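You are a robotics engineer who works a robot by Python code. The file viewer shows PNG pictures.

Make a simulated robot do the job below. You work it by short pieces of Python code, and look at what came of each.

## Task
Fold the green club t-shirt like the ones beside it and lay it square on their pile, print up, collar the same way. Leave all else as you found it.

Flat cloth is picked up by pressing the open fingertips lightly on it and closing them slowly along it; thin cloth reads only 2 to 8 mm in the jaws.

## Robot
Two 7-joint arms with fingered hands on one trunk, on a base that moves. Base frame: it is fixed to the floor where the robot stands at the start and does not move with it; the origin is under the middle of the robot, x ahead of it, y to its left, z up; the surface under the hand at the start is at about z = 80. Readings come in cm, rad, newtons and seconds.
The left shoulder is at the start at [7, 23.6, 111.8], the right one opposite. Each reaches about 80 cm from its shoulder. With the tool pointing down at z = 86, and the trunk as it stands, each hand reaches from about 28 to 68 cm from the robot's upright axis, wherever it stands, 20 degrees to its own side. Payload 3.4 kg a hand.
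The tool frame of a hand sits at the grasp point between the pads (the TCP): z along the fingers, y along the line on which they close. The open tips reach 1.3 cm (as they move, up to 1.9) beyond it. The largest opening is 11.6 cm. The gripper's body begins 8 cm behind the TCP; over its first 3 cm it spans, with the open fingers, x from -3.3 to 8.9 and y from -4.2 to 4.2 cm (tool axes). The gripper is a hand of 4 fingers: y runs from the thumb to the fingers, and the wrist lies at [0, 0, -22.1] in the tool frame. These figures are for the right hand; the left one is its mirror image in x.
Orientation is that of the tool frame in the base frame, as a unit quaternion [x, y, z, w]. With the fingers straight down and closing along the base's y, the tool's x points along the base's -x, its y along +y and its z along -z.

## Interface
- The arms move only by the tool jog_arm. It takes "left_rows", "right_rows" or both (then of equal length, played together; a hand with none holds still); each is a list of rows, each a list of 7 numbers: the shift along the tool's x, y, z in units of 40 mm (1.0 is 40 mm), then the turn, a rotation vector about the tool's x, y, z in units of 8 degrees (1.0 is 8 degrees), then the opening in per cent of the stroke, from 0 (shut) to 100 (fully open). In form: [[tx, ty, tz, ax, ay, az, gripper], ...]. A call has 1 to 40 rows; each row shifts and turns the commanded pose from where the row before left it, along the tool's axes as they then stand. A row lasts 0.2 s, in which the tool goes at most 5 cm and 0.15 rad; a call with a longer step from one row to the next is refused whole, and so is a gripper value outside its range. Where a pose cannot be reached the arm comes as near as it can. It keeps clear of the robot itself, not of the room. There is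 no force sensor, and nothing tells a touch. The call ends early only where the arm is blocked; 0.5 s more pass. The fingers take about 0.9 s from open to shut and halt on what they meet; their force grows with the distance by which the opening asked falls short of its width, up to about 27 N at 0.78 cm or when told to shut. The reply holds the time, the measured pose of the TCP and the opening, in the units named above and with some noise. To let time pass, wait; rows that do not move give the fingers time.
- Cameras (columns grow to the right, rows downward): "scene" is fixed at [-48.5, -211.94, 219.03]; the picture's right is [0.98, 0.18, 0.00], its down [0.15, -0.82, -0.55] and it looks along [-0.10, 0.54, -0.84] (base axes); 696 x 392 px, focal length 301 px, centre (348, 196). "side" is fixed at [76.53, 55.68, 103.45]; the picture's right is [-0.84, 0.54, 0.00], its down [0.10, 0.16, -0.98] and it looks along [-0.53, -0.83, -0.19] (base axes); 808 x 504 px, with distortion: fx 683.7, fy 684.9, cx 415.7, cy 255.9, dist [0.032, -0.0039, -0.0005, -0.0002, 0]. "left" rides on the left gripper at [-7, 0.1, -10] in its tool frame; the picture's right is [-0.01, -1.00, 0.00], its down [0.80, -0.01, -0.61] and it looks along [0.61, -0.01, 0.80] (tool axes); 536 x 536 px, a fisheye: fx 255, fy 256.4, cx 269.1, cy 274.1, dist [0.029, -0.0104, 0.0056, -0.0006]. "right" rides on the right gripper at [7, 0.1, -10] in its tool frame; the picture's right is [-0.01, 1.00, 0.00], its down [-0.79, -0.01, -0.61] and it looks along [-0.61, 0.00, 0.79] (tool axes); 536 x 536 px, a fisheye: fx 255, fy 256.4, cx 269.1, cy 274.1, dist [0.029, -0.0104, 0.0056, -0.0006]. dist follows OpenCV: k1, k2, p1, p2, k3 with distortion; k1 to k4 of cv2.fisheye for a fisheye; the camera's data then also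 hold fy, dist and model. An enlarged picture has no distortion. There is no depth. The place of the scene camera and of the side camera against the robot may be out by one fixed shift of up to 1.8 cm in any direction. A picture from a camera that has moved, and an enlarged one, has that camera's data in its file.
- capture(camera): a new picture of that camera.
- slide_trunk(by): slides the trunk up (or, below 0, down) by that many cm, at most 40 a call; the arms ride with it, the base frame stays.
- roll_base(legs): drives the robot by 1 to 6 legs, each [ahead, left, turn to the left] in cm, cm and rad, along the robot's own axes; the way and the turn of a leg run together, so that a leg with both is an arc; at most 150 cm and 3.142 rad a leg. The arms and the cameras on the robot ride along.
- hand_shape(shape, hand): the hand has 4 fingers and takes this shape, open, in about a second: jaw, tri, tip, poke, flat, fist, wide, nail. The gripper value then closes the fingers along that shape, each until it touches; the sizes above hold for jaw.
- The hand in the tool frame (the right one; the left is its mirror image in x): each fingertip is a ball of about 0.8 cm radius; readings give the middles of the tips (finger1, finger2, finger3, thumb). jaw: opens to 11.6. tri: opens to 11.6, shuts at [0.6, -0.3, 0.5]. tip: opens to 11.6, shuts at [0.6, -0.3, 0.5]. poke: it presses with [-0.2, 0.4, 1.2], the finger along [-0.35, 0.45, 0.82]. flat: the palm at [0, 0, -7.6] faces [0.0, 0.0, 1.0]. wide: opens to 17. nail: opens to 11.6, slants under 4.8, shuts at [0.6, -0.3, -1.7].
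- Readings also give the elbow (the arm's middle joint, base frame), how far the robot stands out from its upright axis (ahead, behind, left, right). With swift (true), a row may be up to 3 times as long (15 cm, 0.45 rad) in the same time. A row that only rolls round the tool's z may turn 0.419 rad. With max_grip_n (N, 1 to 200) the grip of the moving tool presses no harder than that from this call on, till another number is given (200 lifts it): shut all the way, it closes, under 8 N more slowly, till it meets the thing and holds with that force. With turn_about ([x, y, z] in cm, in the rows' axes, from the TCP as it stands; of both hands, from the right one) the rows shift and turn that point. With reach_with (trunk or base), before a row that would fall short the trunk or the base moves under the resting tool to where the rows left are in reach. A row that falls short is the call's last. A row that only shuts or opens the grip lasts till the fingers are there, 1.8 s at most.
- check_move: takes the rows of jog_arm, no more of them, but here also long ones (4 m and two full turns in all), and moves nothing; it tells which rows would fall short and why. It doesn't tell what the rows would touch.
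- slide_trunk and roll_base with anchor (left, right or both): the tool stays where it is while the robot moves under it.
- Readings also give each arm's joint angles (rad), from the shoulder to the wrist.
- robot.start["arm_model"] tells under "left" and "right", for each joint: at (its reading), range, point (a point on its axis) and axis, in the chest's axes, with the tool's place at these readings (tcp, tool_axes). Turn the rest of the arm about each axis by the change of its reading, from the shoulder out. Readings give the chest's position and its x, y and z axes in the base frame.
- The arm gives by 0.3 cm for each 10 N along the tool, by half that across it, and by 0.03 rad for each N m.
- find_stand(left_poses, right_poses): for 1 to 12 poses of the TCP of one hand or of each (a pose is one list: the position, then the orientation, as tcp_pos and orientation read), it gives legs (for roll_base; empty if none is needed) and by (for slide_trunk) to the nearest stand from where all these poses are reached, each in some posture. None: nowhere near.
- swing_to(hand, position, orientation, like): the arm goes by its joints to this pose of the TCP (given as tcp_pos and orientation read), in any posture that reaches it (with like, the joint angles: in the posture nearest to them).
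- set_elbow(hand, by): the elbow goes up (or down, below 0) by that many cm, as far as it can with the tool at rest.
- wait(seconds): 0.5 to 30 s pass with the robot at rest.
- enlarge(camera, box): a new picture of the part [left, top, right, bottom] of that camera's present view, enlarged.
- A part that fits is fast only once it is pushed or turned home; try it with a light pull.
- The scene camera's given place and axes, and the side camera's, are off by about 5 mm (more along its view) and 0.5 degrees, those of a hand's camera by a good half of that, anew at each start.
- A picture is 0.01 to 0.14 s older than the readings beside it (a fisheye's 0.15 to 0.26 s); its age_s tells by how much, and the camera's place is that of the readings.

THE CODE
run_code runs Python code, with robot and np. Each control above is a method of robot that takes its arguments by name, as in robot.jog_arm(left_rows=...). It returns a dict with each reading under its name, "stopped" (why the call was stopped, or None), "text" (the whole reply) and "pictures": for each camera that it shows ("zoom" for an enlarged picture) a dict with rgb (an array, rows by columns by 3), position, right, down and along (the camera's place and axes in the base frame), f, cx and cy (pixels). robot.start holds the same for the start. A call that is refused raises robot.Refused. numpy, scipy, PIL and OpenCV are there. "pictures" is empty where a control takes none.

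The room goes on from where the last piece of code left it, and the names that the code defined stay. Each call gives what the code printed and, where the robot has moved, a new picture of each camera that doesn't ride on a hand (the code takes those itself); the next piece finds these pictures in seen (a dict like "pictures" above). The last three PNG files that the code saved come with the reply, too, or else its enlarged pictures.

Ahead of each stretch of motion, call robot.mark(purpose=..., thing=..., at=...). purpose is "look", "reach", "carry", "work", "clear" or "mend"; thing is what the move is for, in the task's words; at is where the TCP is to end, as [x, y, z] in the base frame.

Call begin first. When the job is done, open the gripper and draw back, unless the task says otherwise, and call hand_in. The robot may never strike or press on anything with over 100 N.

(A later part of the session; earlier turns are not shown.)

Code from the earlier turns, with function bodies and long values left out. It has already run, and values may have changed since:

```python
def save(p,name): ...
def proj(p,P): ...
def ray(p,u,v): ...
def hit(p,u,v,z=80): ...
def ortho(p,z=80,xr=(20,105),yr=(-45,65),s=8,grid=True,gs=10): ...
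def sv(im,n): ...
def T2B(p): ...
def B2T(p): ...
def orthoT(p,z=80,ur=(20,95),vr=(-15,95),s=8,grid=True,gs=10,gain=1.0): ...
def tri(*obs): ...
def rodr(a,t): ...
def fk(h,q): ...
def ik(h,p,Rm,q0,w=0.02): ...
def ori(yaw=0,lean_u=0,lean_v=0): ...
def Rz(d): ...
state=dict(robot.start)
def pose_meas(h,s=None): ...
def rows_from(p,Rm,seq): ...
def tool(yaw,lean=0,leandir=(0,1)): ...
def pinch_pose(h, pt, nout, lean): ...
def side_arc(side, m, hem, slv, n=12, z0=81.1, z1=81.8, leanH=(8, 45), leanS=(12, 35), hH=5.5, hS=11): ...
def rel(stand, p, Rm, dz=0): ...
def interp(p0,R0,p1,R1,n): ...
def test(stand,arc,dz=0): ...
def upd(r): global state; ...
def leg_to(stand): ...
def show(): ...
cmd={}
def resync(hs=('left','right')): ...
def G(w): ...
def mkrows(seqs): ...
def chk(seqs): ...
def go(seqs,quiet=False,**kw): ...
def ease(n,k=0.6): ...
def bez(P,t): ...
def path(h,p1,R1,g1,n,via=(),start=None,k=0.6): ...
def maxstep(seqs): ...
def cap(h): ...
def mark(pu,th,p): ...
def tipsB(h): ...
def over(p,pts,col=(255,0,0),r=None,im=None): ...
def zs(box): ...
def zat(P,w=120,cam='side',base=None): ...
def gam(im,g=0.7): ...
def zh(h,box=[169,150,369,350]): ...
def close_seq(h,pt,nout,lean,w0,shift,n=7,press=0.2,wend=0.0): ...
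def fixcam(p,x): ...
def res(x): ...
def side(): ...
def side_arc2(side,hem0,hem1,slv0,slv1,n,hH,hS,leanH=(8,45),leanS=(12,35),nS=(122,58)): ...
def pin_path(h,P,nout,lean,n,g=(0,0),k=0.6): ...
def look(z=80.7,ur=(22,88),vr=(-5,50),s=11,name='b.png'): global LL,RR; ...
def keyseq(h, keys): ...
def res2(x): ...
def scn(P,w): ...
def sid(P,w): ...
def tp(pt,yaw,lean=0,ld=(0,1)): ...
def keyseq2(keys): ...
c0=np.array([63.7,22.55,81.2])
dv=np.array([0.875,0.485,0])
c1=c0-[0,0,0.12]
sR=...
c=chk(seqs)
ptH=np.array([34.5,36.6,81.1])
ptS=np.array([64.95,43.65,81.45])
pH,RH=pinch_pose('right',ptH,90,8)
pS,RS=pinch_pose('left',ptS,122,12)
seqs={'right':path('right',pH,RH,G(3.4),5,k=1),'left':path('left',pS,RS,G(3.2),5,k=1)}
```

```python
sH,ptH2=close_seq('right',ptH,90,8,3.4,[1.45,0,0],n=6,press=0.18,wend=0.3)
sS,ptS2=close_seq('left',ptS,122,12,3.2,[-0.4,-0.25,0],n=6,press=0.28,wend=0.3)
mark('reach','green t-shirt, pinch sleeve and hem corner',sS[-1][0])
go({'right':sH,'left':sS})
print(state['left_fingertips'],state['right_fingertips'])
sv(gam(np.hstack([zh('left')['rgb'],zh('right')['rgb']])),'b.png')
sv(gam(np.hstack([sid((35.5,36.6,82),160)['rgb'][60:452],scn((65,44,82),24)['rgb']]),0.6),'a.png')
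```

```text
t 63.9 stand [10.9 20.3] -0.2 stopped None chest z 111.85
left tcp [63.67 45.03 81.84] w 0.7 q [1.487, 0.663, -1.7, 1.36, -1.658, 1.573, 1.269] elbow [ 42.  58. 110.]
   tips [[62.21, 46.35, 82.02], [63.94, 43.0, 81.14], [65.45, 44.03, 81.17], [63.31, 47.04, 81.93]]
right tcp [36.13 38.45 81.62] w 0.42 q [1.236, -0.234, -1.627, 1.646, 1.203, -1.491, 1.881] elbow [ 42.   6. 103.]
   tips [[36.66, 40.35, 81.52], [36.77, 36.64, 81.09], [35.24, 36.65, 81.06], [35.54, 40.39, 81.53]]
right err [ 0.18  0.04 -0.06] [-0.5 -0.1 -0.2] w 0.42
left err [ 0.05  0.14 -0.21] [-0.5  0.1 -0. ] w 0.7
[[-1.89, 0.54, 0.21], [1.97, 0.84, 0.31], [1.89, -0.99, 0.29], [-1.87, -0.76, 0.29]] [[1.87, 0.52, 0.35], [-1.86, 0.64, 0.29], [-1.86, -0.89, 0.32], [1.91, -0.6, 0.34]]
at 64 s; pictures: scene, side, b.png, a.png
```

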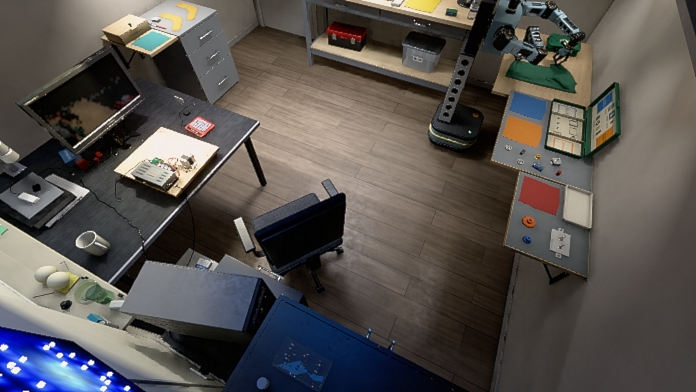

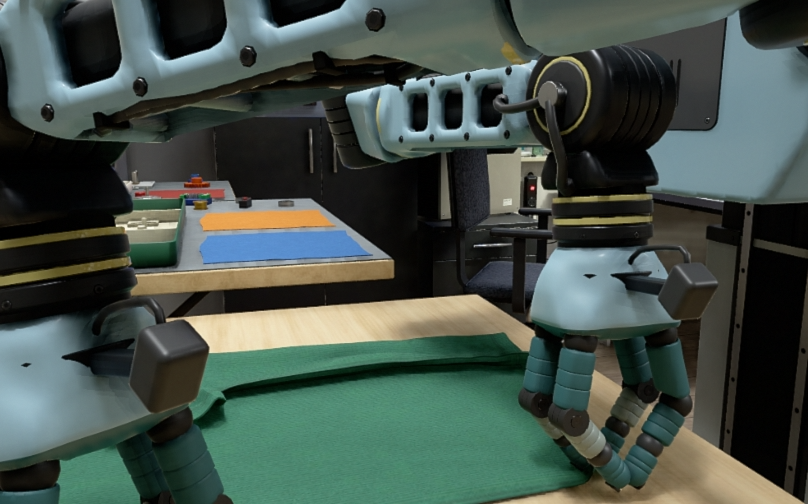

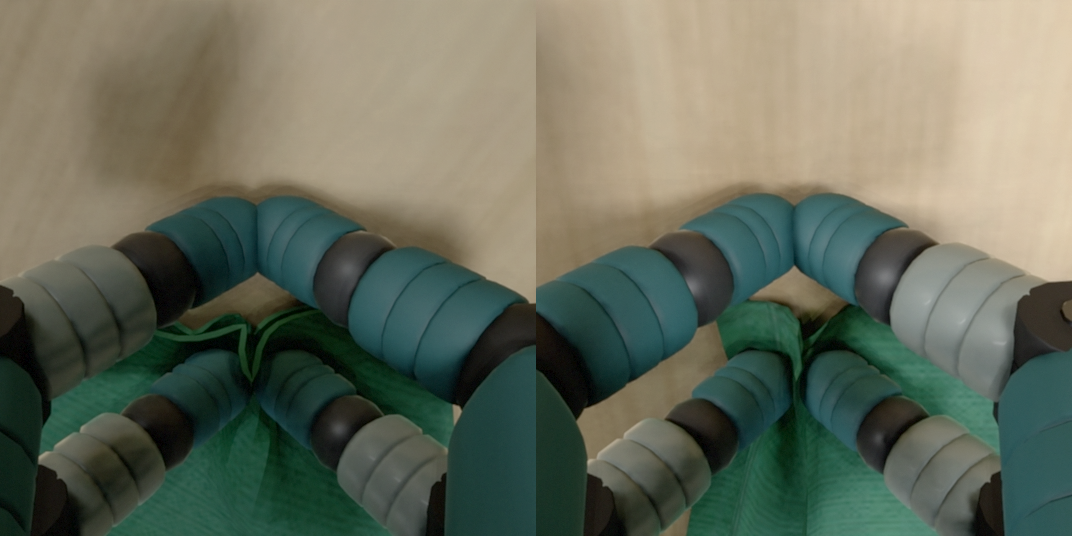

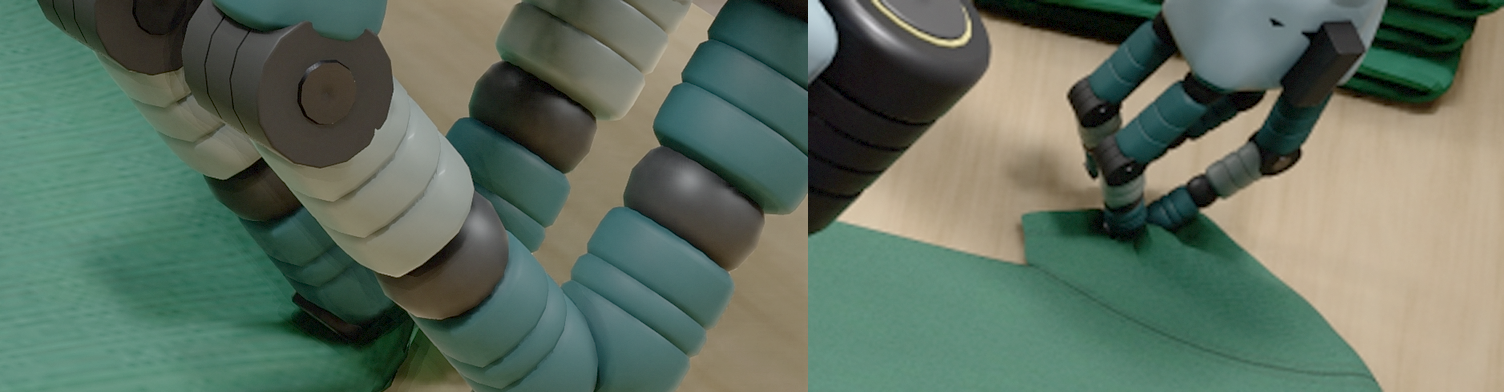

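```python
eH=np.array([35.3,25.1,83.0]);eS=np.array([65.6,18.3,83.6])
arc=side_arc2(1,ptH2,eH,ptS2,eS,18,3.9,8.5,leanH=(8,52),leanS=(12,38))
arc={h:[(p,Rm,G(0.3)) for p,Rm,g in arc[h]] for h in arc}
full={h:arc[h][1:] for h in arc}
c=chk(full);print(maxstep(full),c)
if c.startswith('every'):
    mark('work','green t-shirt, fold left side in',arc['left'][-1][0])
    go({h:arc[h][1:15] for h in arc})
    look(vr=(0,55))
    sv(gam(scn((55,22,82),76)['rgb'],0.6),'c.png')
```

```text
{'right_rows': (np.float64(1.11), np.float64(0.043), 18), 'left_rows': (np.float64(2.25), np.float64(0.067), 18)} every row is in reach
left 
t 68.2 stand [10.9 20.3] -0.2 stopped None chest z 111.88
left tcp [66.1  22.58 89.93] w 0.23 q [1.634, -0.187, -1.813, 0.869, -1.775, 1.794, 0.716] elbow [ 45.  36. 113.]
   tips [[65.8, 24.62, 90.5], [64.78, 21.6, 88.53], [66.63, 21.02, 88.52], [67.54, 24.19, 90.47]]
right tcp [35.54 27.68 86.79] w 0.31 q [1.059, 0.627, -1.529, 2.445, 0.939, -0.998, 1.812] elbow [ 39. -17. 100.]
   tips [[36.39, 29.38, 87.71], [36.52, 26.66, 85.18], [34.63, 26.54, 85.24], [34.61, 29.4, 87.7]]
right err [ 0.16  0.17 -0.12] [-0.2  0.1 -0.2] w 0.31
left err [ 0.21  0.07 -0.29] [-0.2  0.2  0.5] w 0.23
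at 68 s; pictures: scene, side, b.png, c.png
```

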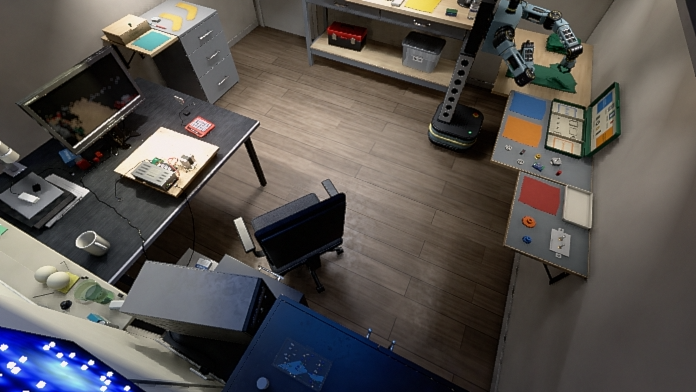

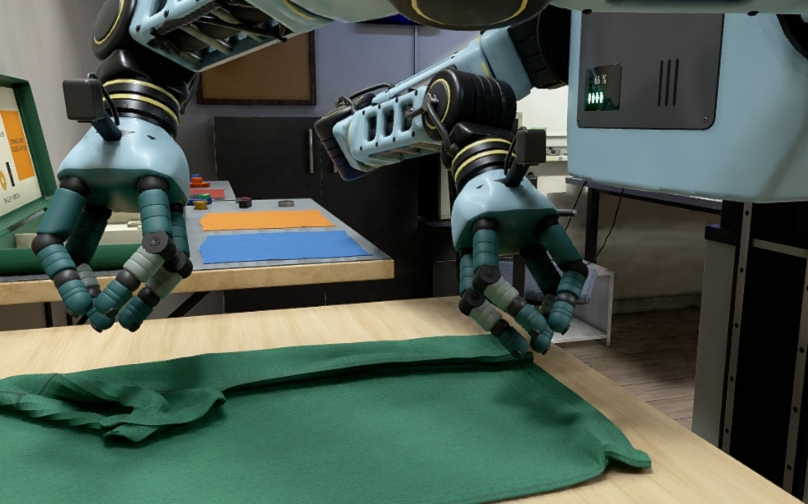

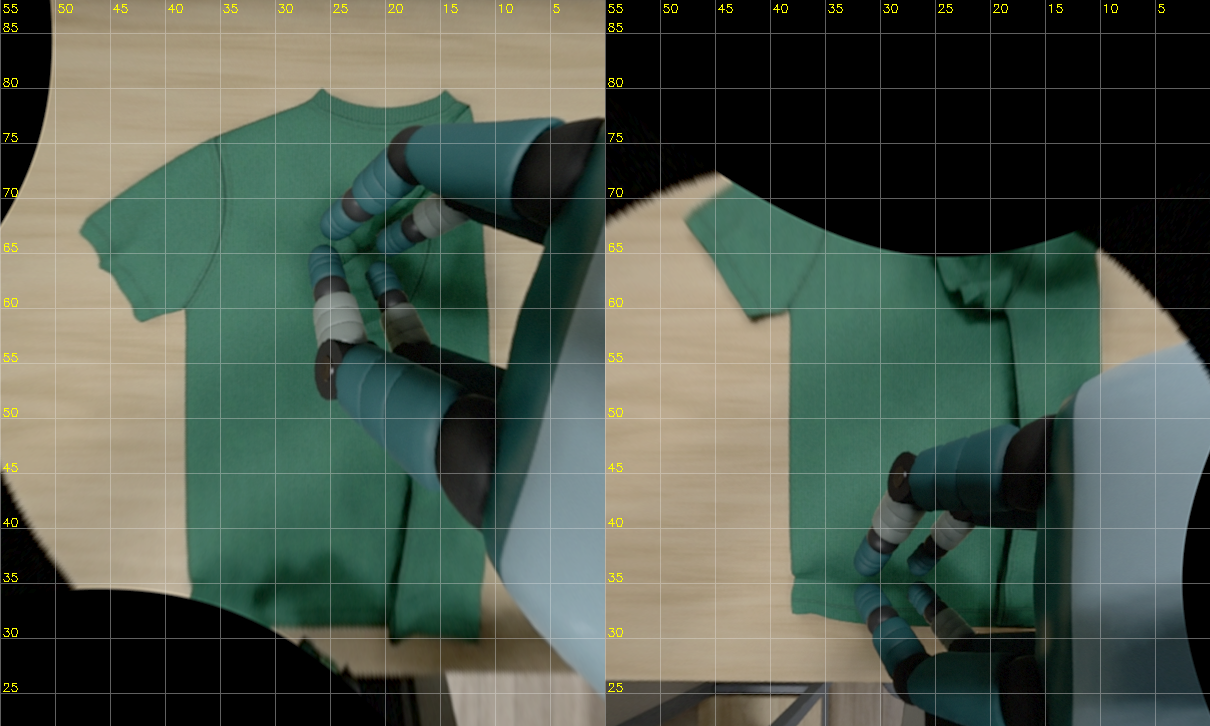

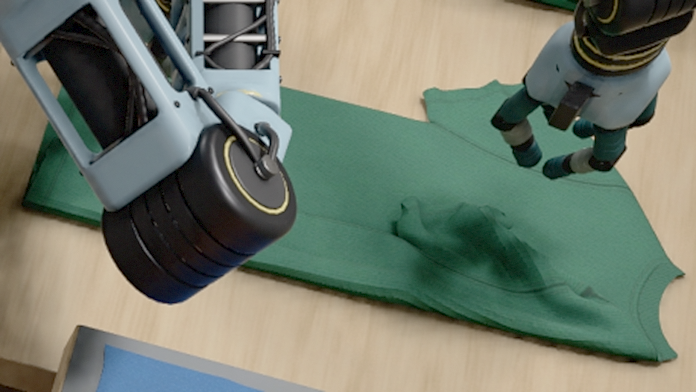

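```python
ptH=np.array([35.3,36.5,84.0]);ptS=np.array([64.7,43.3,84.3])
pH,RH=pinch_pose('right',ptH,90,8);pS,RS=pinch_pose('left',ptS,122,12)
seqs={'right':path('right',pH,RH,G(3.4),10,via=[(35.3,37,88)]),'left':path('left',pS,RS,G(3.4),10,via=[(64.5,43,91)])}
c=chk(seqs);print(maxstep(seqs),c)
if c.startswith('every'):
    mark('mend','green t-shirt, left sleeve and hem corner',pS)
    go(seqs)
    LL=cap('left');RR=cap('right')
    sv(gam(np.hstack([orthoT(LL,z=80.6,ur=(52,82),vr=(25,55),s=20,gs=5),orthoT(RR,z=80.6,ur=(22,52),vr=(20,50),s=20,gs=5)])),'b.png')
    sv(gam(np.hstack([zh('left')['rgb'],zh('right')['rgb']])),'a.png')
    sv(gam(np.hstack([sid((35.5,36.6,82),160)['rgb'][60:452],scn((65,44,82),24)['rgb']]),0.6),'c.png')
```

```text
{'right_rows': (np.float64(1.73), np.float64(0.079), 10), 'left_rows': (np.float64(3.68), np.float64(0.124), 10)} every row is in reach
left 
t 71.6 stand [10.9 20.3] -0.2 stopped None chest z 111.92
left tcp [63.74 44.79 84.9 ] w 3.22 q [1.55, 0.668, -1.696, 1.379, -1.62, 1.628, 1.276] elbow [ 42.  59. 111.]
   tips [[60.55, 45.12, 84.76], [62.56, 41.98, 84.05], [66.74, 44.57, 84.0], [64.85, 47.77, 84.88]]
right tcp [35.64 38.48 84.6 ] w 3.28 q [1.274, -0.237, -1.569, 1.688, 1.239, -1.541, 1.906] elbow [ 43.   6. 104.]
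   tips [[38.12, 40.5, 84.4], [38.08, 36.72, 83.84], [33.11, 36.64, 83.85], [33.16, 40.44, 84.38]]
right err [ 0.34  0.17 -0.16] [ 0.1 -0.1 -0.1] w 3.28
left err [-0.03  0.   -0.28] [-0.4  0.   0.1] w 3.22
at 72 s; pictures: scene, side, b.png, a.png, c.png
```

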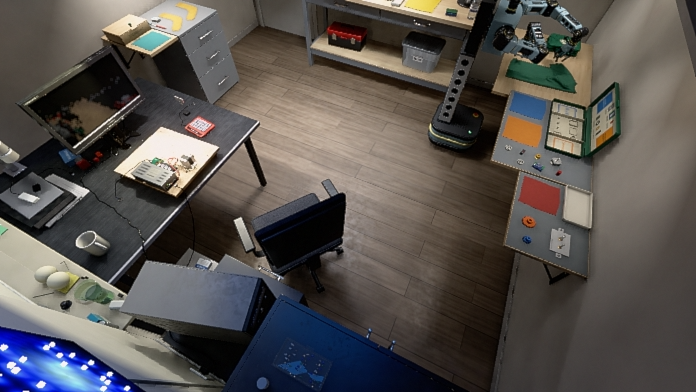

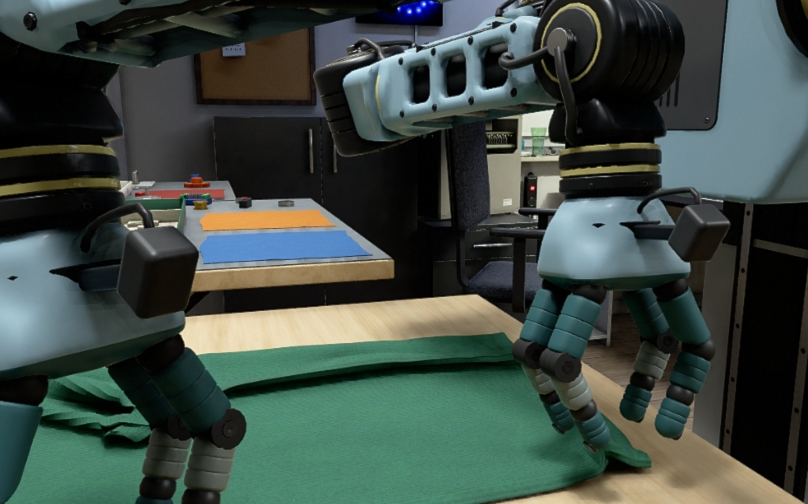

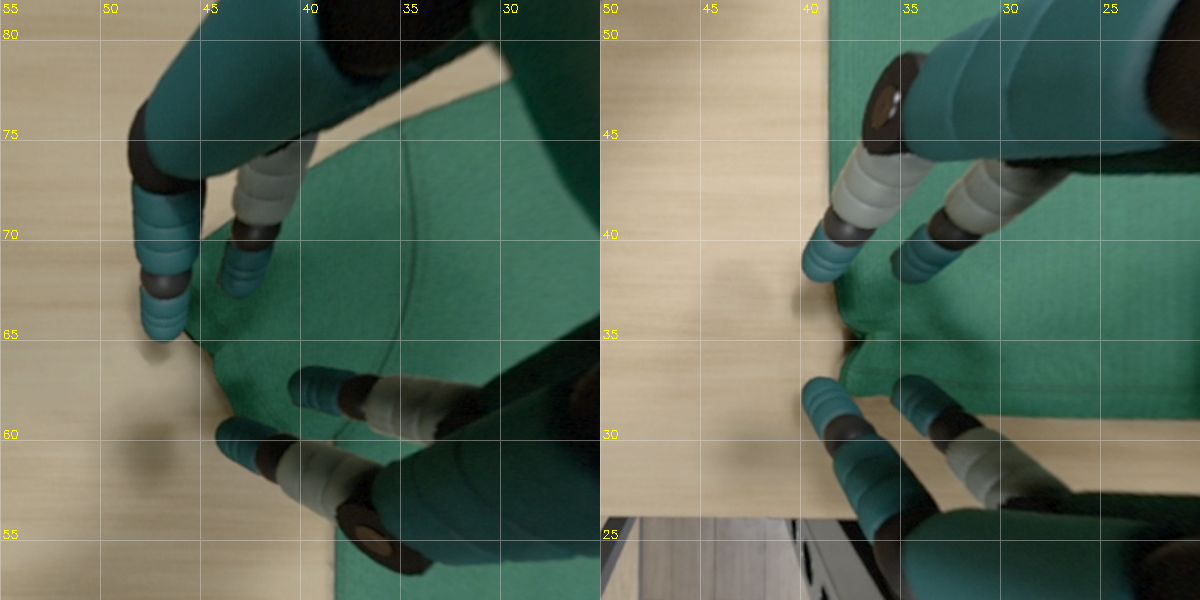

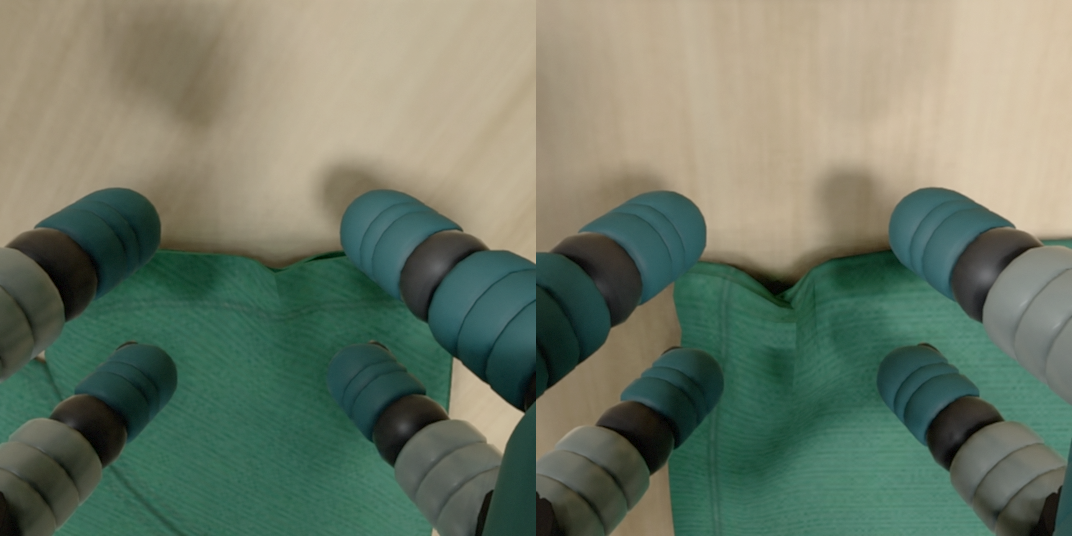

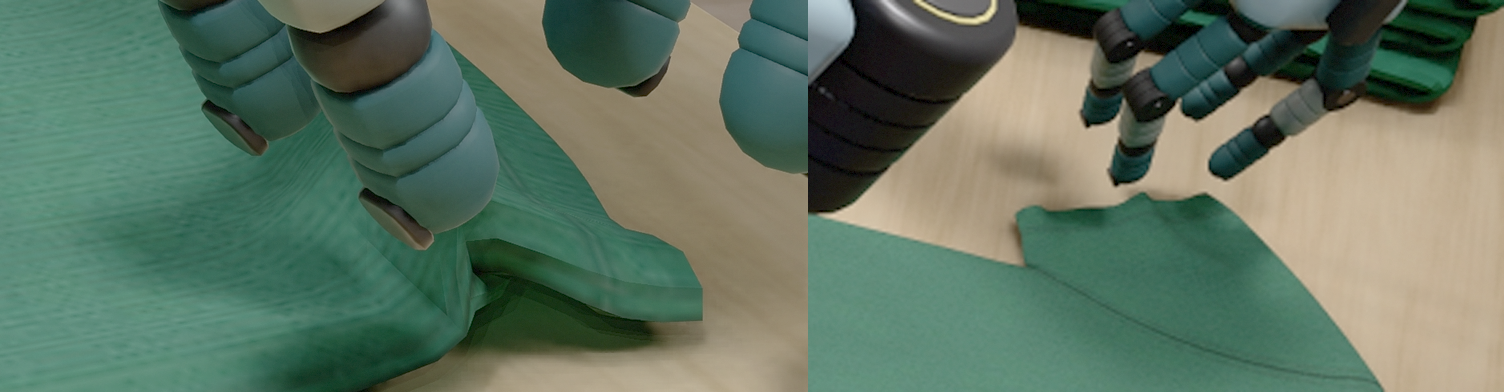

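```python
ptH=np.array([35.3,36.2,81.1]);ptS=np.array([64.75,43.3,81.42])
pH,RH=pinch_pose('right',ptH,90,8);pS,RS=pinch_pose('left',ptS,122,12)
sH,ptH2=close_seq('right',ptH,90,8,3.4,[1.2,0,0],n=6,press=0.16,wend=0.0)
sS,ptS2=close_seq('left',ptS,122,12,3.4,[-0.3,-0.18,0],n=6,press=0.25,wend=0.0)
seqs={'right':path('right',pH,RH,G(3.4),4,k=1)+sH+sH[-1:],'left':path('left',pS,RS,G(3.4),4,k=1)+sS+sS[-1:]}
mark('reach','green t-shirt, pinch sleeve and hem corner',sS[-1][0])
go(seqs,max_grip_n=12)
print(state['left_fingertips'],state['right_fingertips'])
sv(gam(np.hstack([zh('left')['rgb'],zh('right')['rgb']])),'b.png')
```

```text
t 75.3 stand [10.9 20.3] -0.2 stopped None chest z 111.91
left tcp [63.46 44.59 81.89] w 0.0 q [1.497, 0.66, -1.712, 1.367, -1.649, 1.567, 1.281] elbow [ 41.  58. 110.]
   tips [[61.71, 45.86, 81.68], [63.66, 42.75, 80.91], [65.13, 43.5, 80.94], [62.71, 46.44, 81.71]]
right tcp [36.8  38.23 81.86] w 0.0 q [1.237, -0.22, -1.616, 1.642, 1.206, -1.494, 1.861] elbow [ 42.   5. 103.]
   tips [[37.44, 40.21, 81.54], [37.52, 36.4, 81.17], [35.76, 36.38, 81.17], [36.37, 40.15, 81.64]]
right err [0.3  0.22 0.16] [-0.3 -0.1 -0.1] w 0.0
left err [-0.07 -0.02 -0.16] [-0.6 -0.2  0.1] w 0.0
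[[-1.92, 0.8, 0.6], [1.83, 0.8, 0.63], [1.96, -0.84, 0.57], [-1.89, -0.35, 0.56]] [[1.92, 0.63, 0.58], [-1.9, 0.72, 0.44], [-1.92, -1.04, 0.43], [1.88, -0.44, 0.48]]
at 77 s; pictures: scene, side, b.png
```

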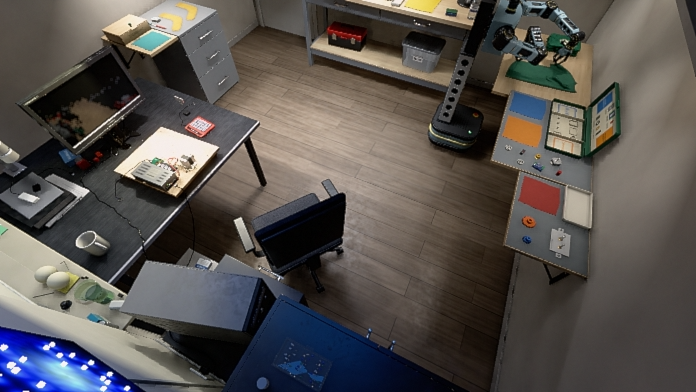

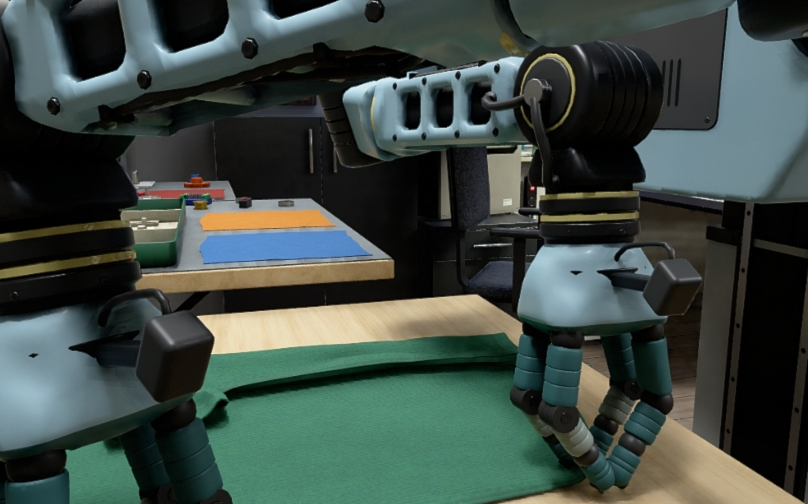

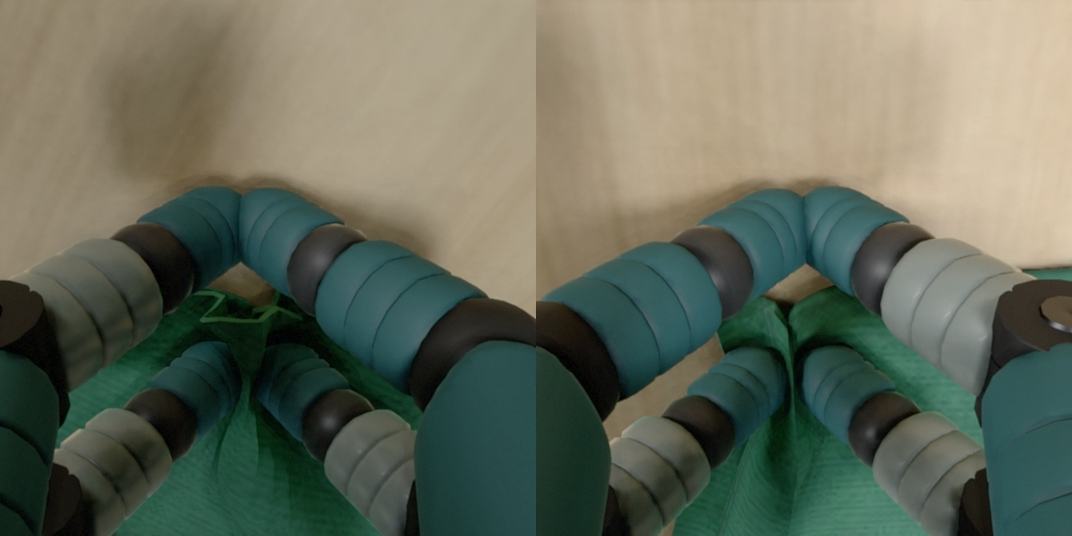

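```python
def gaps(h):
    f=np.array(state[h+'_fingertips']);return round(np.linalg.norm(f[1]-f[2]),2),round(np.linalg.norm(f[0]-f[3]),2)
eH=np.array([35.4,25.1,83.0]);eS=np.array([65.4,18.6,83.6])
arc=side_arc2(1,ptH2,eH,ptS2,eS,18,3.8,8.4,leanH=(8,52),leanS=(12,38))
mark('work','green t-shirt, fold left side in',arc['left'][-1][0])
go({h:arc[h][1:5] for h in arc},quiet=True)
g=[gaps(h) for h in('left','right')];print(g)
if all(a-b>0.2 for a,b in g):
    go({h:arc[h][5:15] for h in arc})
    print([gaps(h) for h in('left','right')])
look(vr=(0,55))
sv(gam(scn((55,22,82),76)['rgb'],0.6),'c.png')
```

```text
right err [0.43 0.22 0.03] [-0.5  0.1 -0.2] w 0.0
left err [-0.03 -0.06 -0.46] [-0.4  0.4  0. ] w 0.0
[(np.float64(1.65), np.float64(0.97)), (np.float64(1.55), np.float64(1.08))]
t 82.6 stand [10.9 20.3] -0.2 stopped None chest z 111.84
left tcp [65.65 22.85 89.86] w 0.0 q [1.644, -0.168, -1.826, 0.911, -1.759, 1.789, 0.737] elbow [ 44.  36. 113.]
   tips [[65.66, 24.91, 90.37], [64.52, 21.94, 88.36], [66.04, 21.31, 88.33], [66.56, 24.55, 90.39]]
right tcp [35.84 27.6  86.87] w 0.0 q [1.047, 0.63, -1.52, 2.44, 0.937, -1.002, 1.803] elbow [ 39. -17. 100.]
   tips [[36.49, 29.41, 87.72], [36.34, 26.52, 85.25], [34.78, 26.47, 85.27], [35.42, 29.32, 87.77]]
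right err [0.31 0.13 0.02] [-0.2  0.1 -0.5] w 0.0
left err [-0.04  0.11 -0.29] [-0.   0.2  0.1] w 0.0
[(np.float64(1.65), np.float64(0.97)), (np.float64(1.55), np.float64(1.08))]
at 85 s; pictures: scene, side, b.png, c.png
```

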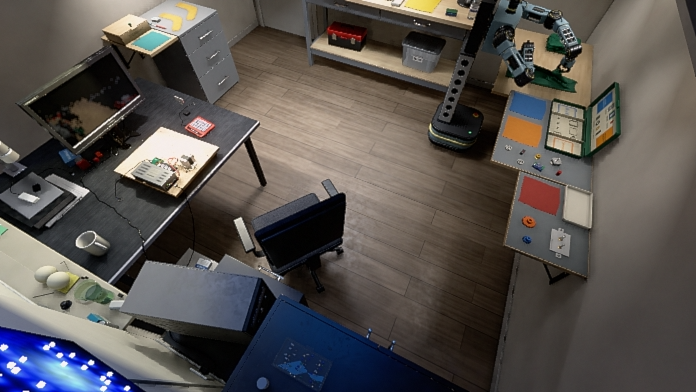

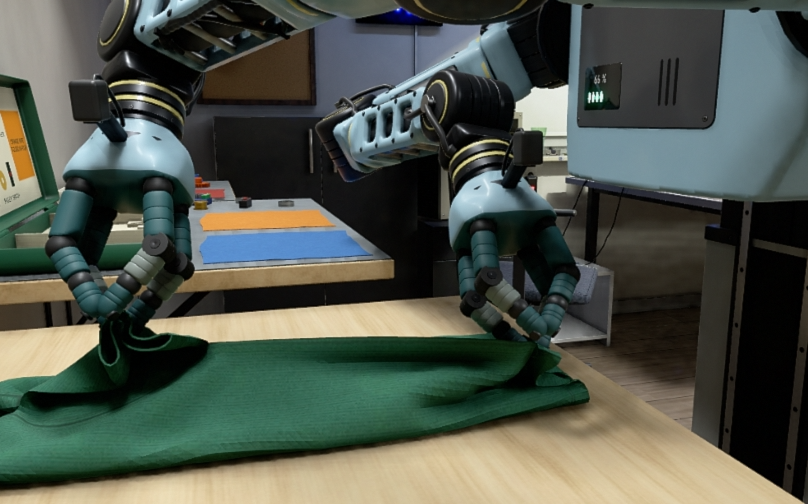

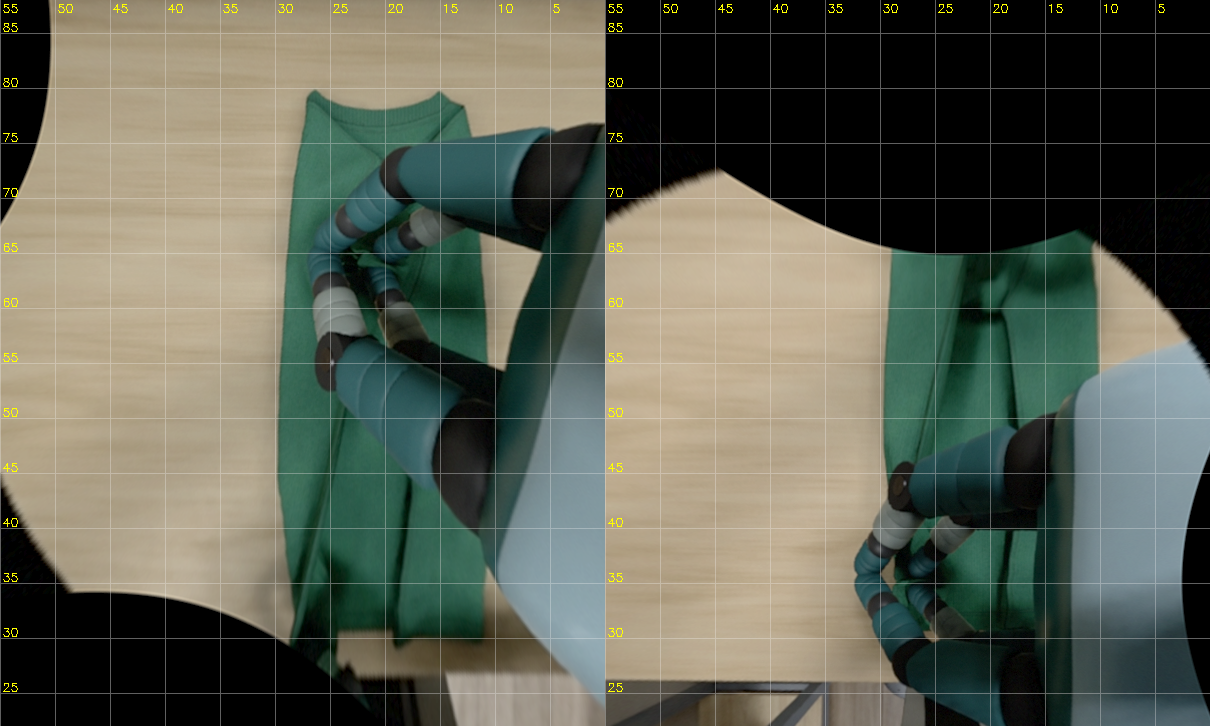

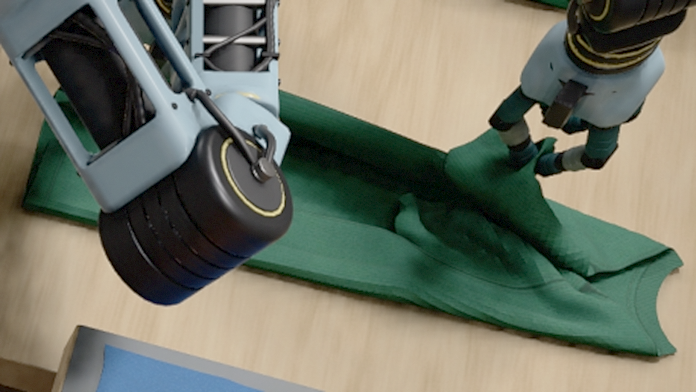

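```python
def pinch_of(h):
    p,Rm,g=cmd[h];return p+Rm@np.array([-1.9 if h=='right' else 1.9,0,0.5])
t=14/18
hH=pinch_of('right');hS=pinch_of('left');print(hH,hS)
gH=np.array([35.5,24.7,83.0]);gS=np.array([66.2,17.6,84.4])
kH=[(0,hH,90,8+44*t,0),(4,gH,90,52,0)]
kS=[(0,hS,122-64*t,12+26*t,0),(4,gS,60,38,0)]
seqs={'right':keyseq('right',kH),'left':keyseq('left',kS)}
c=chk(seqs);print(maxstep(seqs),c)
if c.startswith('every'):
    mark('work','green t-shirt, fold left side in',seqs['left'][-1][0])
    go(seqs)
    look(vr=(0,45))
    sv(gam(scn((55,22,82),76)['rgb'],0.6),'c.png')
```

```text
[35.52867556 26.39845334 85.20161869] [65.28887111 21.46829513 88.71515992]
{'right_rows': (np.float64(0.72), np.float64(0.043), 4), 'left_rows': (np.float64(1.49), np.float64(0.059), 4)} every row is in reach
left 
t 89.0 stand [10.9 20.3] -0.2 stopped None chest z 111.93
left tcp [66.8  18.55 85.67] w 0.0 q [1.541, -0.377, -1.943, 0.689, -1.871, 1.669, 0.562] elbow [ 43.  31. 110.]
   tips [[67.22, 20.51, 86.37], [65.58, 18.04, 84.05], [66.93, 17.09, 84.02], [68.03, 19.97, 86.38]]
right tcp [35.74 25.63 84.84] w 0.0 q [0.941, 0.852, -1.59, 2.463, 0.864, -0.684, 1.641] elbow [ 34. -22. 100.]
   tips [[36.37, 27.27, 85.99], [36.24, 24.84, 83.07], [34.69, 24.79, 83.06], [35.3, 27.18, 86.02]]
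right err [0.24 0.16 0.03] [-0.3 -0.2 -0.4] w 0.0
left err [ 0.01 -0.08 -0.29] [-0.2  0.2 -0. ] w 0.0
at 92 s; pictures: scene, side, b.png, c.png
```

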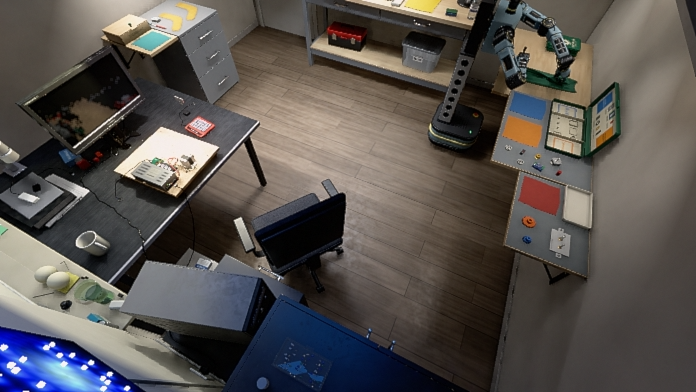

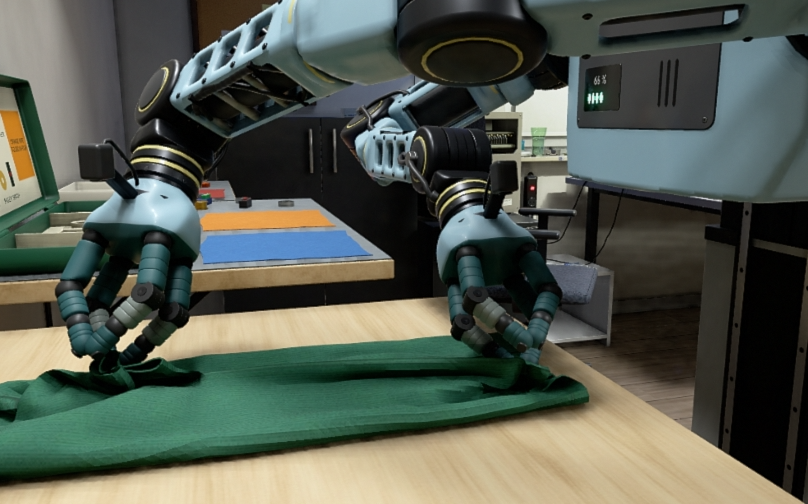

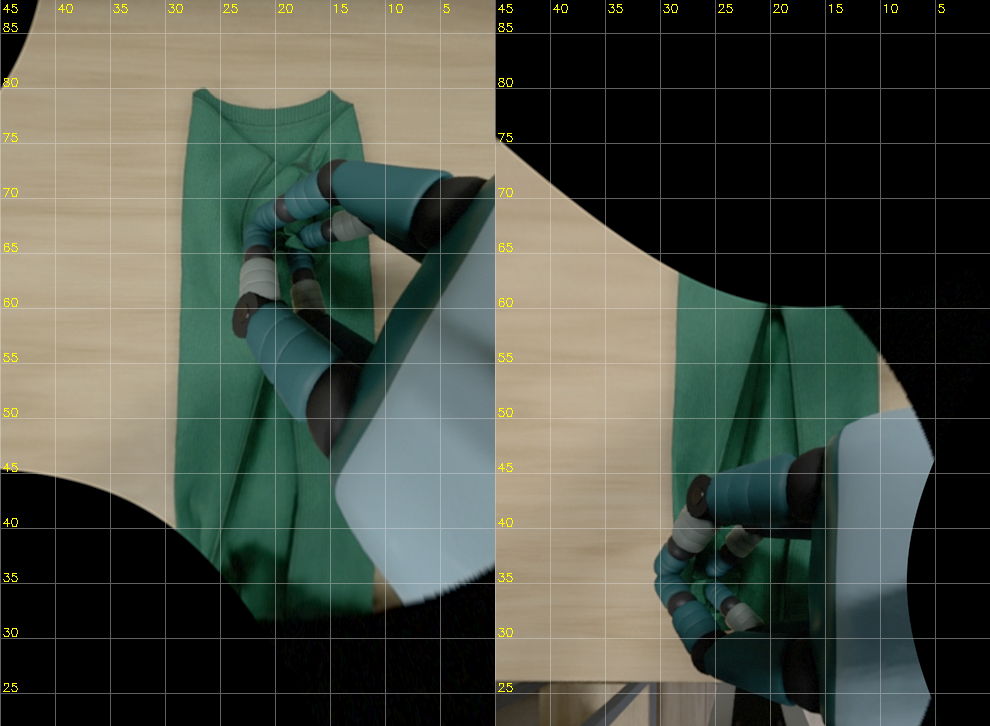

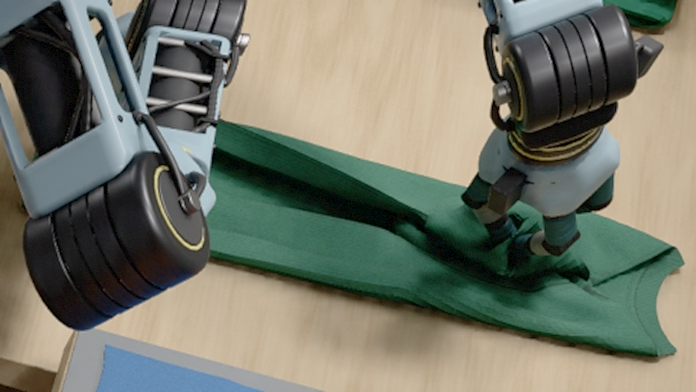

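```python
kH=[(0,gH,90,52,0),(1,gH+[0,-0.2,-0.2],90,48,1.4),(3,(35.2,22.4,82.4),90,26,2.6),(3,(34.8,19.9,82.6),90,3,3.4),(2,(34.6,17.9,83.1),90,-12,3.4),(2,(34.6,16.0,83.5),90,-15,3.4),(3,(35.5,14,87.5),90,-10,3.4)]
kS=[(0,gS,60,38,0),(1,gS+[-0.1,-0.2,-0.2],60,36,1.4),(3,(64.8,15.2,84.0),60,20,3.0),(3,(63.0,12.6,83.7),60,5,4.4),(2,(61.6,10.6,83.7),60,-4,4.4),(2,(60.2,8.8,84.2),60,-6,4.4),(3,(59,10,88.5),62,-4,4.4)]
seqs={'right':keyseq('right',kH),'left':keyseq('left',kS)}
c=chk(seqs);print(maxstep(seqs),c)
if c.startswith('every'):
    mark('work','green t-shirt, lay left flap flat',seqs['left'][-1][0])
    go(seqs)
    look(vr=(0,45))
    sv(gam(scn((55,22,82),76)['rgb'],0.6),'c.png')
    sv(gam(sid((63,20,82),260)['rgb'],0.6),'a.png')
```

```text
{'right_rows': (np.float64(1.57), np.float64(0.134), 14), 'left_rows': (np.float64(1.57), np.float64(0.093), 14)} every row is in reach
left 
t 97.4 stand [10.9 20.3] -0.2 stopped None chest z 111.85
left tcp [59.88 11.8  88.84] w 4.36 q [1.541, -0.044, -1.555, 1.098, -1.546, 1.527, 0.654] elbow [ 45.  40. 111.]
   tips [[58.06, 14.84, 88.21], [56.33, 11.53, 88.45], [61.59, 8.69, 88.43], [63.38, 11.96, 88.21]]
right tcp [35.64 16.14 87.63] w 3.38 q [1.503, 0.302, -1.611, 2.286, 1.548, -1.733, 1.99] elbow [ 45.  -9. 110.]
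   tips [[38.15, 17.93, 86.82], [38.16, 14.14, 87.52], [33.19, 14.16, 87.45], [33.1, 17.95, 86.85]]
right err [ 0.14  0.18 -0.03] [-0.3 -0.2  0. ] w 3.38
left err [-0.02  0.09 -0.03] [-0.2  0.3  0. ] w 4.36
at 97 s; pictures: scene, side, b.png, c.png, a.png
```

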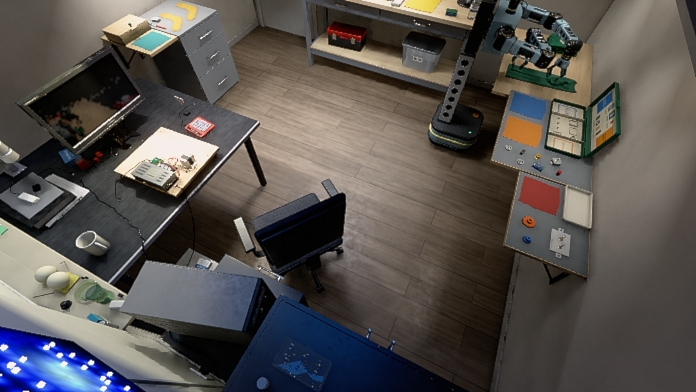

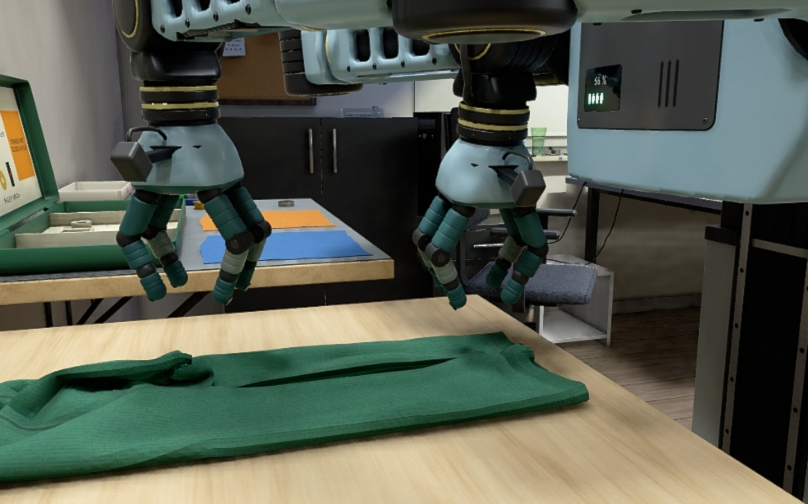

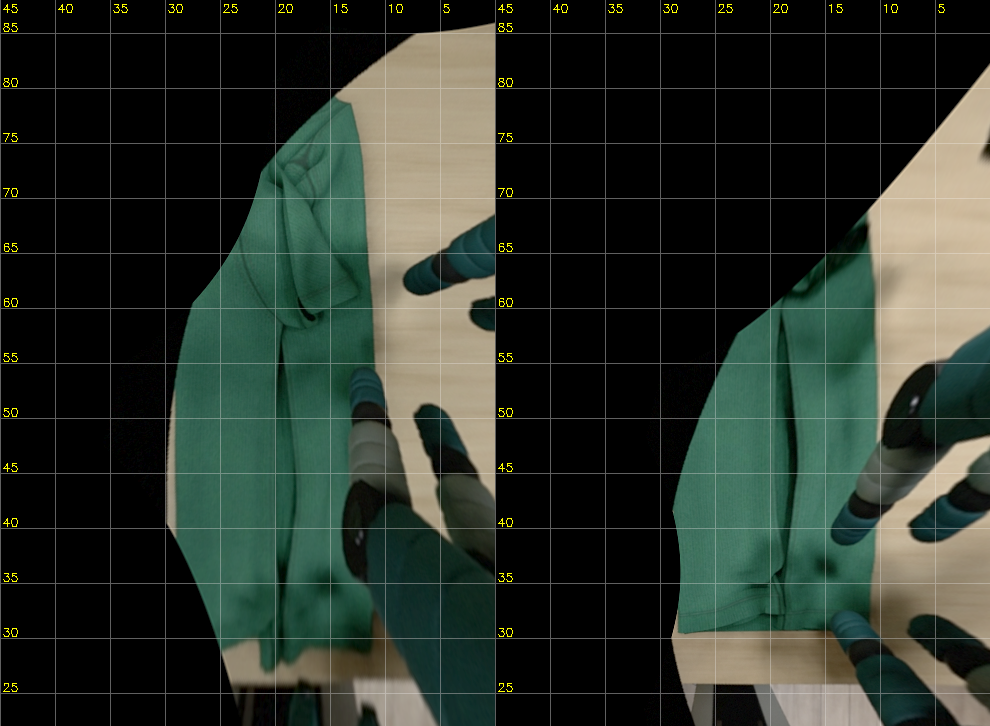

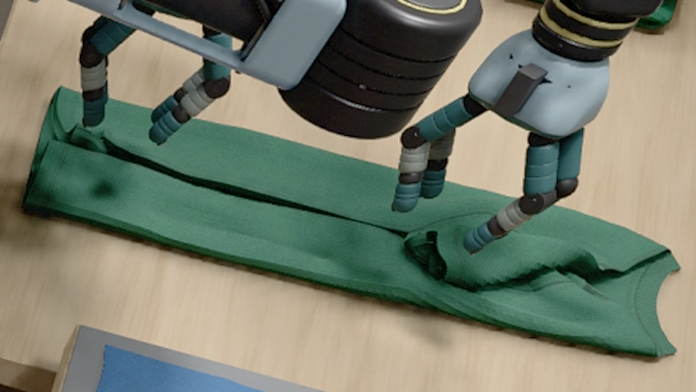

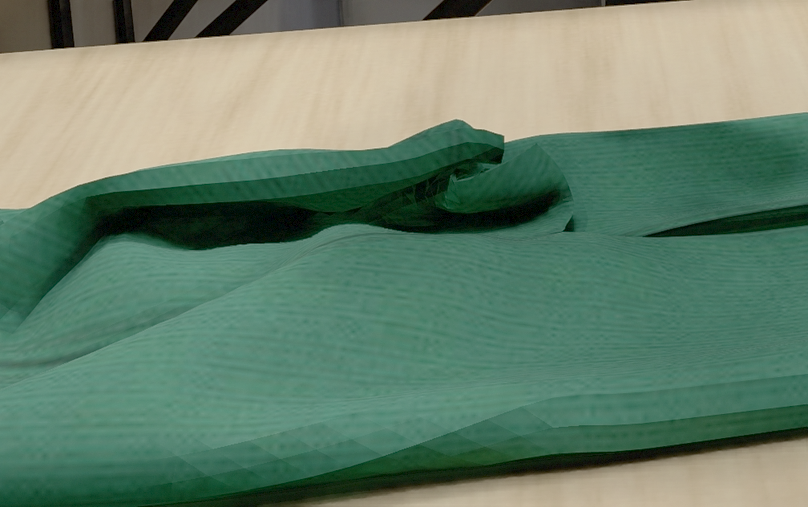

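```python
u,v=proj(LL,T2B([65,17,83]));print(u,v)
zd=zh('left',[int(u-130),0,int(u+130),260])
sv(np.hstack([gam(LL['rgb'],0.65),gam(zd['rgb'],0.65)]),'b.png')
zb=scn((66,18,82),28);sv(gam(zb['rgb'],0.6),'c.png')
zc=sid((64,18,83),160);sv(gam(zc['rgb'],0.55),'a.png')
```

```text
307.7603786934469 96.65612125936892
at 97 s; pictures: b.png, c.png, a.png
```

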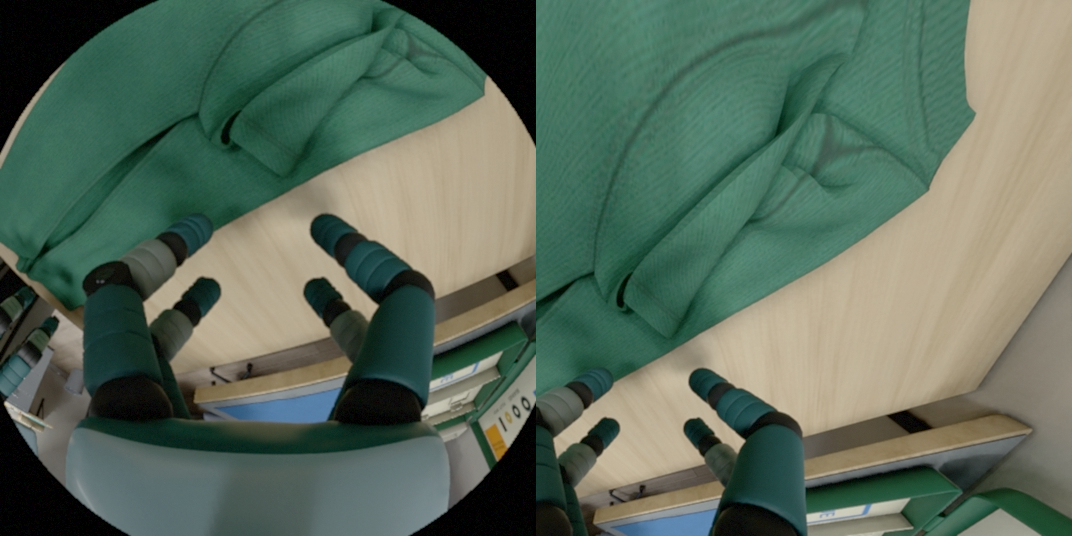

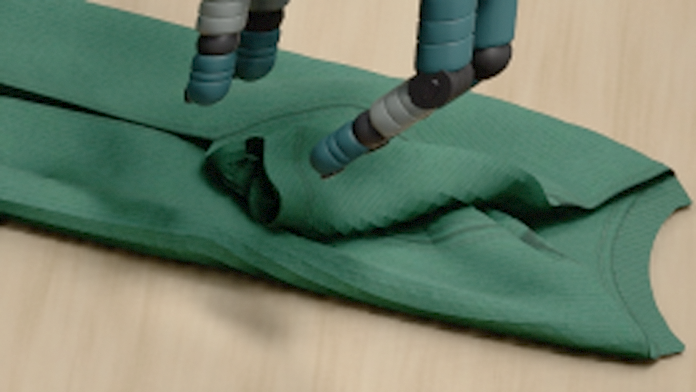

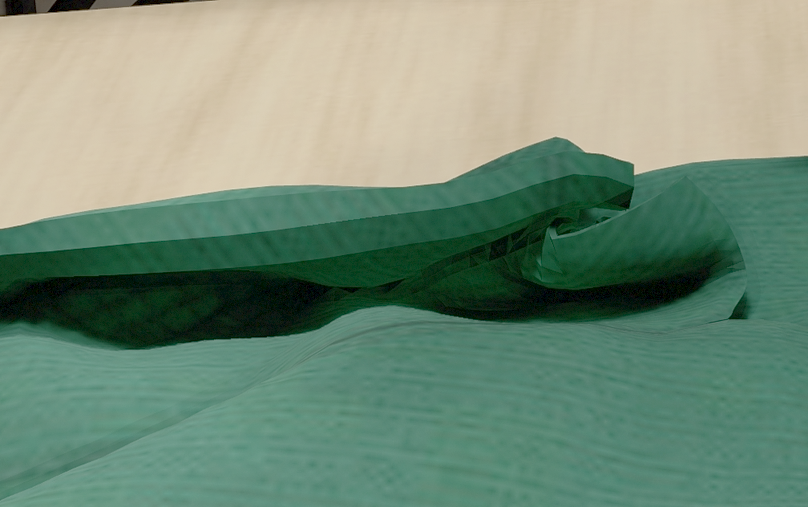

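```python
print('tip corner',tri((zc,632,175),(zd,97,275)))
print('fold end',tri((zc,556,140),(zd,137,335)))
print('near corner',tri((zc,688,178),(zd,88,312)))
print('armpit',tri((zc,735,320),(zd,60,275)))
# edge of the flopped half: intersect left-camera rays with the side-camera silhouette
for px in [(130,240),(170,200),(210,163),(250,130)]:
    print(px,[(z,B2T(hit(zd,*px,z))[:2].round(1).tolist(),proj(zc,hit(zd,*px,z)).round(0).tolist()) for z in (83,83.5,84,84.5)])
for px in [(62,235),(80,170),(120,110)]:
    print('seam',px,[(z,B2T(hit(zd,*px,z))[:2].round(1).tolist(),proj(zc,hit(zd,*px,z)).round(0).tolist()) for z in (82,82.5,83,83.5)])
```

```text
tip corner (array([61. , 17.8, 83.8]), [0.45, 0.45])
fold end (array([62. , 13.2, 83.1]), [0.07, 0.07])
near corner (array([59.7, 16.3, 83.3]), [0.03, 0.03])
armpit (array([59. , 19. , 81.8]), [0.11, 0.11])
(130, 240) [(83, [63.9, 18.4], [406.0, 264.0]), (83.5, [63.9, 18.4], [404.0, 233.0]), (84, [63.9, 18.4], [403.0, 202.0]), (84.5, [63.9, 18.4], [401.0, 172.0])]
(170, 200) [(83, [66.5, 18.8], [223.0, 292.0]), (83.5, [66.4, 18.8], [228.0, 260.0]), (84, [66.3, 18.8], [232.0, 227.0]), (84.5, [66.2, 18.8], [236.0, 195.0])]
(210, 163) [(83, [68.6, 19.1], [68.0, 314.0]), (83.5, [68.4, 19.0], [78.0, 280.0]), (84, [68.2, 19.0], [87.0, 247.0]), (84.5, [68.1, 19.0], [96.0, 213.0])]
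(250, 130) [(83, [70.4, 19.2], [-66.0, 330.0]), (83.5, [70.1, 19.1], [-52.0, 296.0]), (84, [69.9, 19.1], [-38.0, 261.0]), (84.5, [69.7, 19.1], [-24.0, 227.0])]
seam (62, 235) [(82, [60.4, 20.5], [650.0, 351.0]), (82.5, [60.5, 20.4], [641.0, 319.0]), (83, [60.6, 20.3], [632.0, 287.0]), (83.5, [60.7, 20.3], [624.0, 255.0])]
seam (80, 170) [(82, [62.8, 22.0], [472.0, 410.0]), (82.5, [62.8, 21.9], [469.0, 375.0]), (83, [62.9, 21.8], [465.0, 340.0]), (83.5, [62.9, 21.7], [462.0, 305.0])]
seam (120, 110) [(82, [65.5, 22.6], [269.0, 448.0]), (82.5, [65.4, 22.5], [272.0, 411.0]), (83, [65.4, 22.3], [275.0, 374.0]), (83.5, [65.3, 22.2], [278.0, 337.0])]
at 97 s; pictures: none, as the robot has not moved
```

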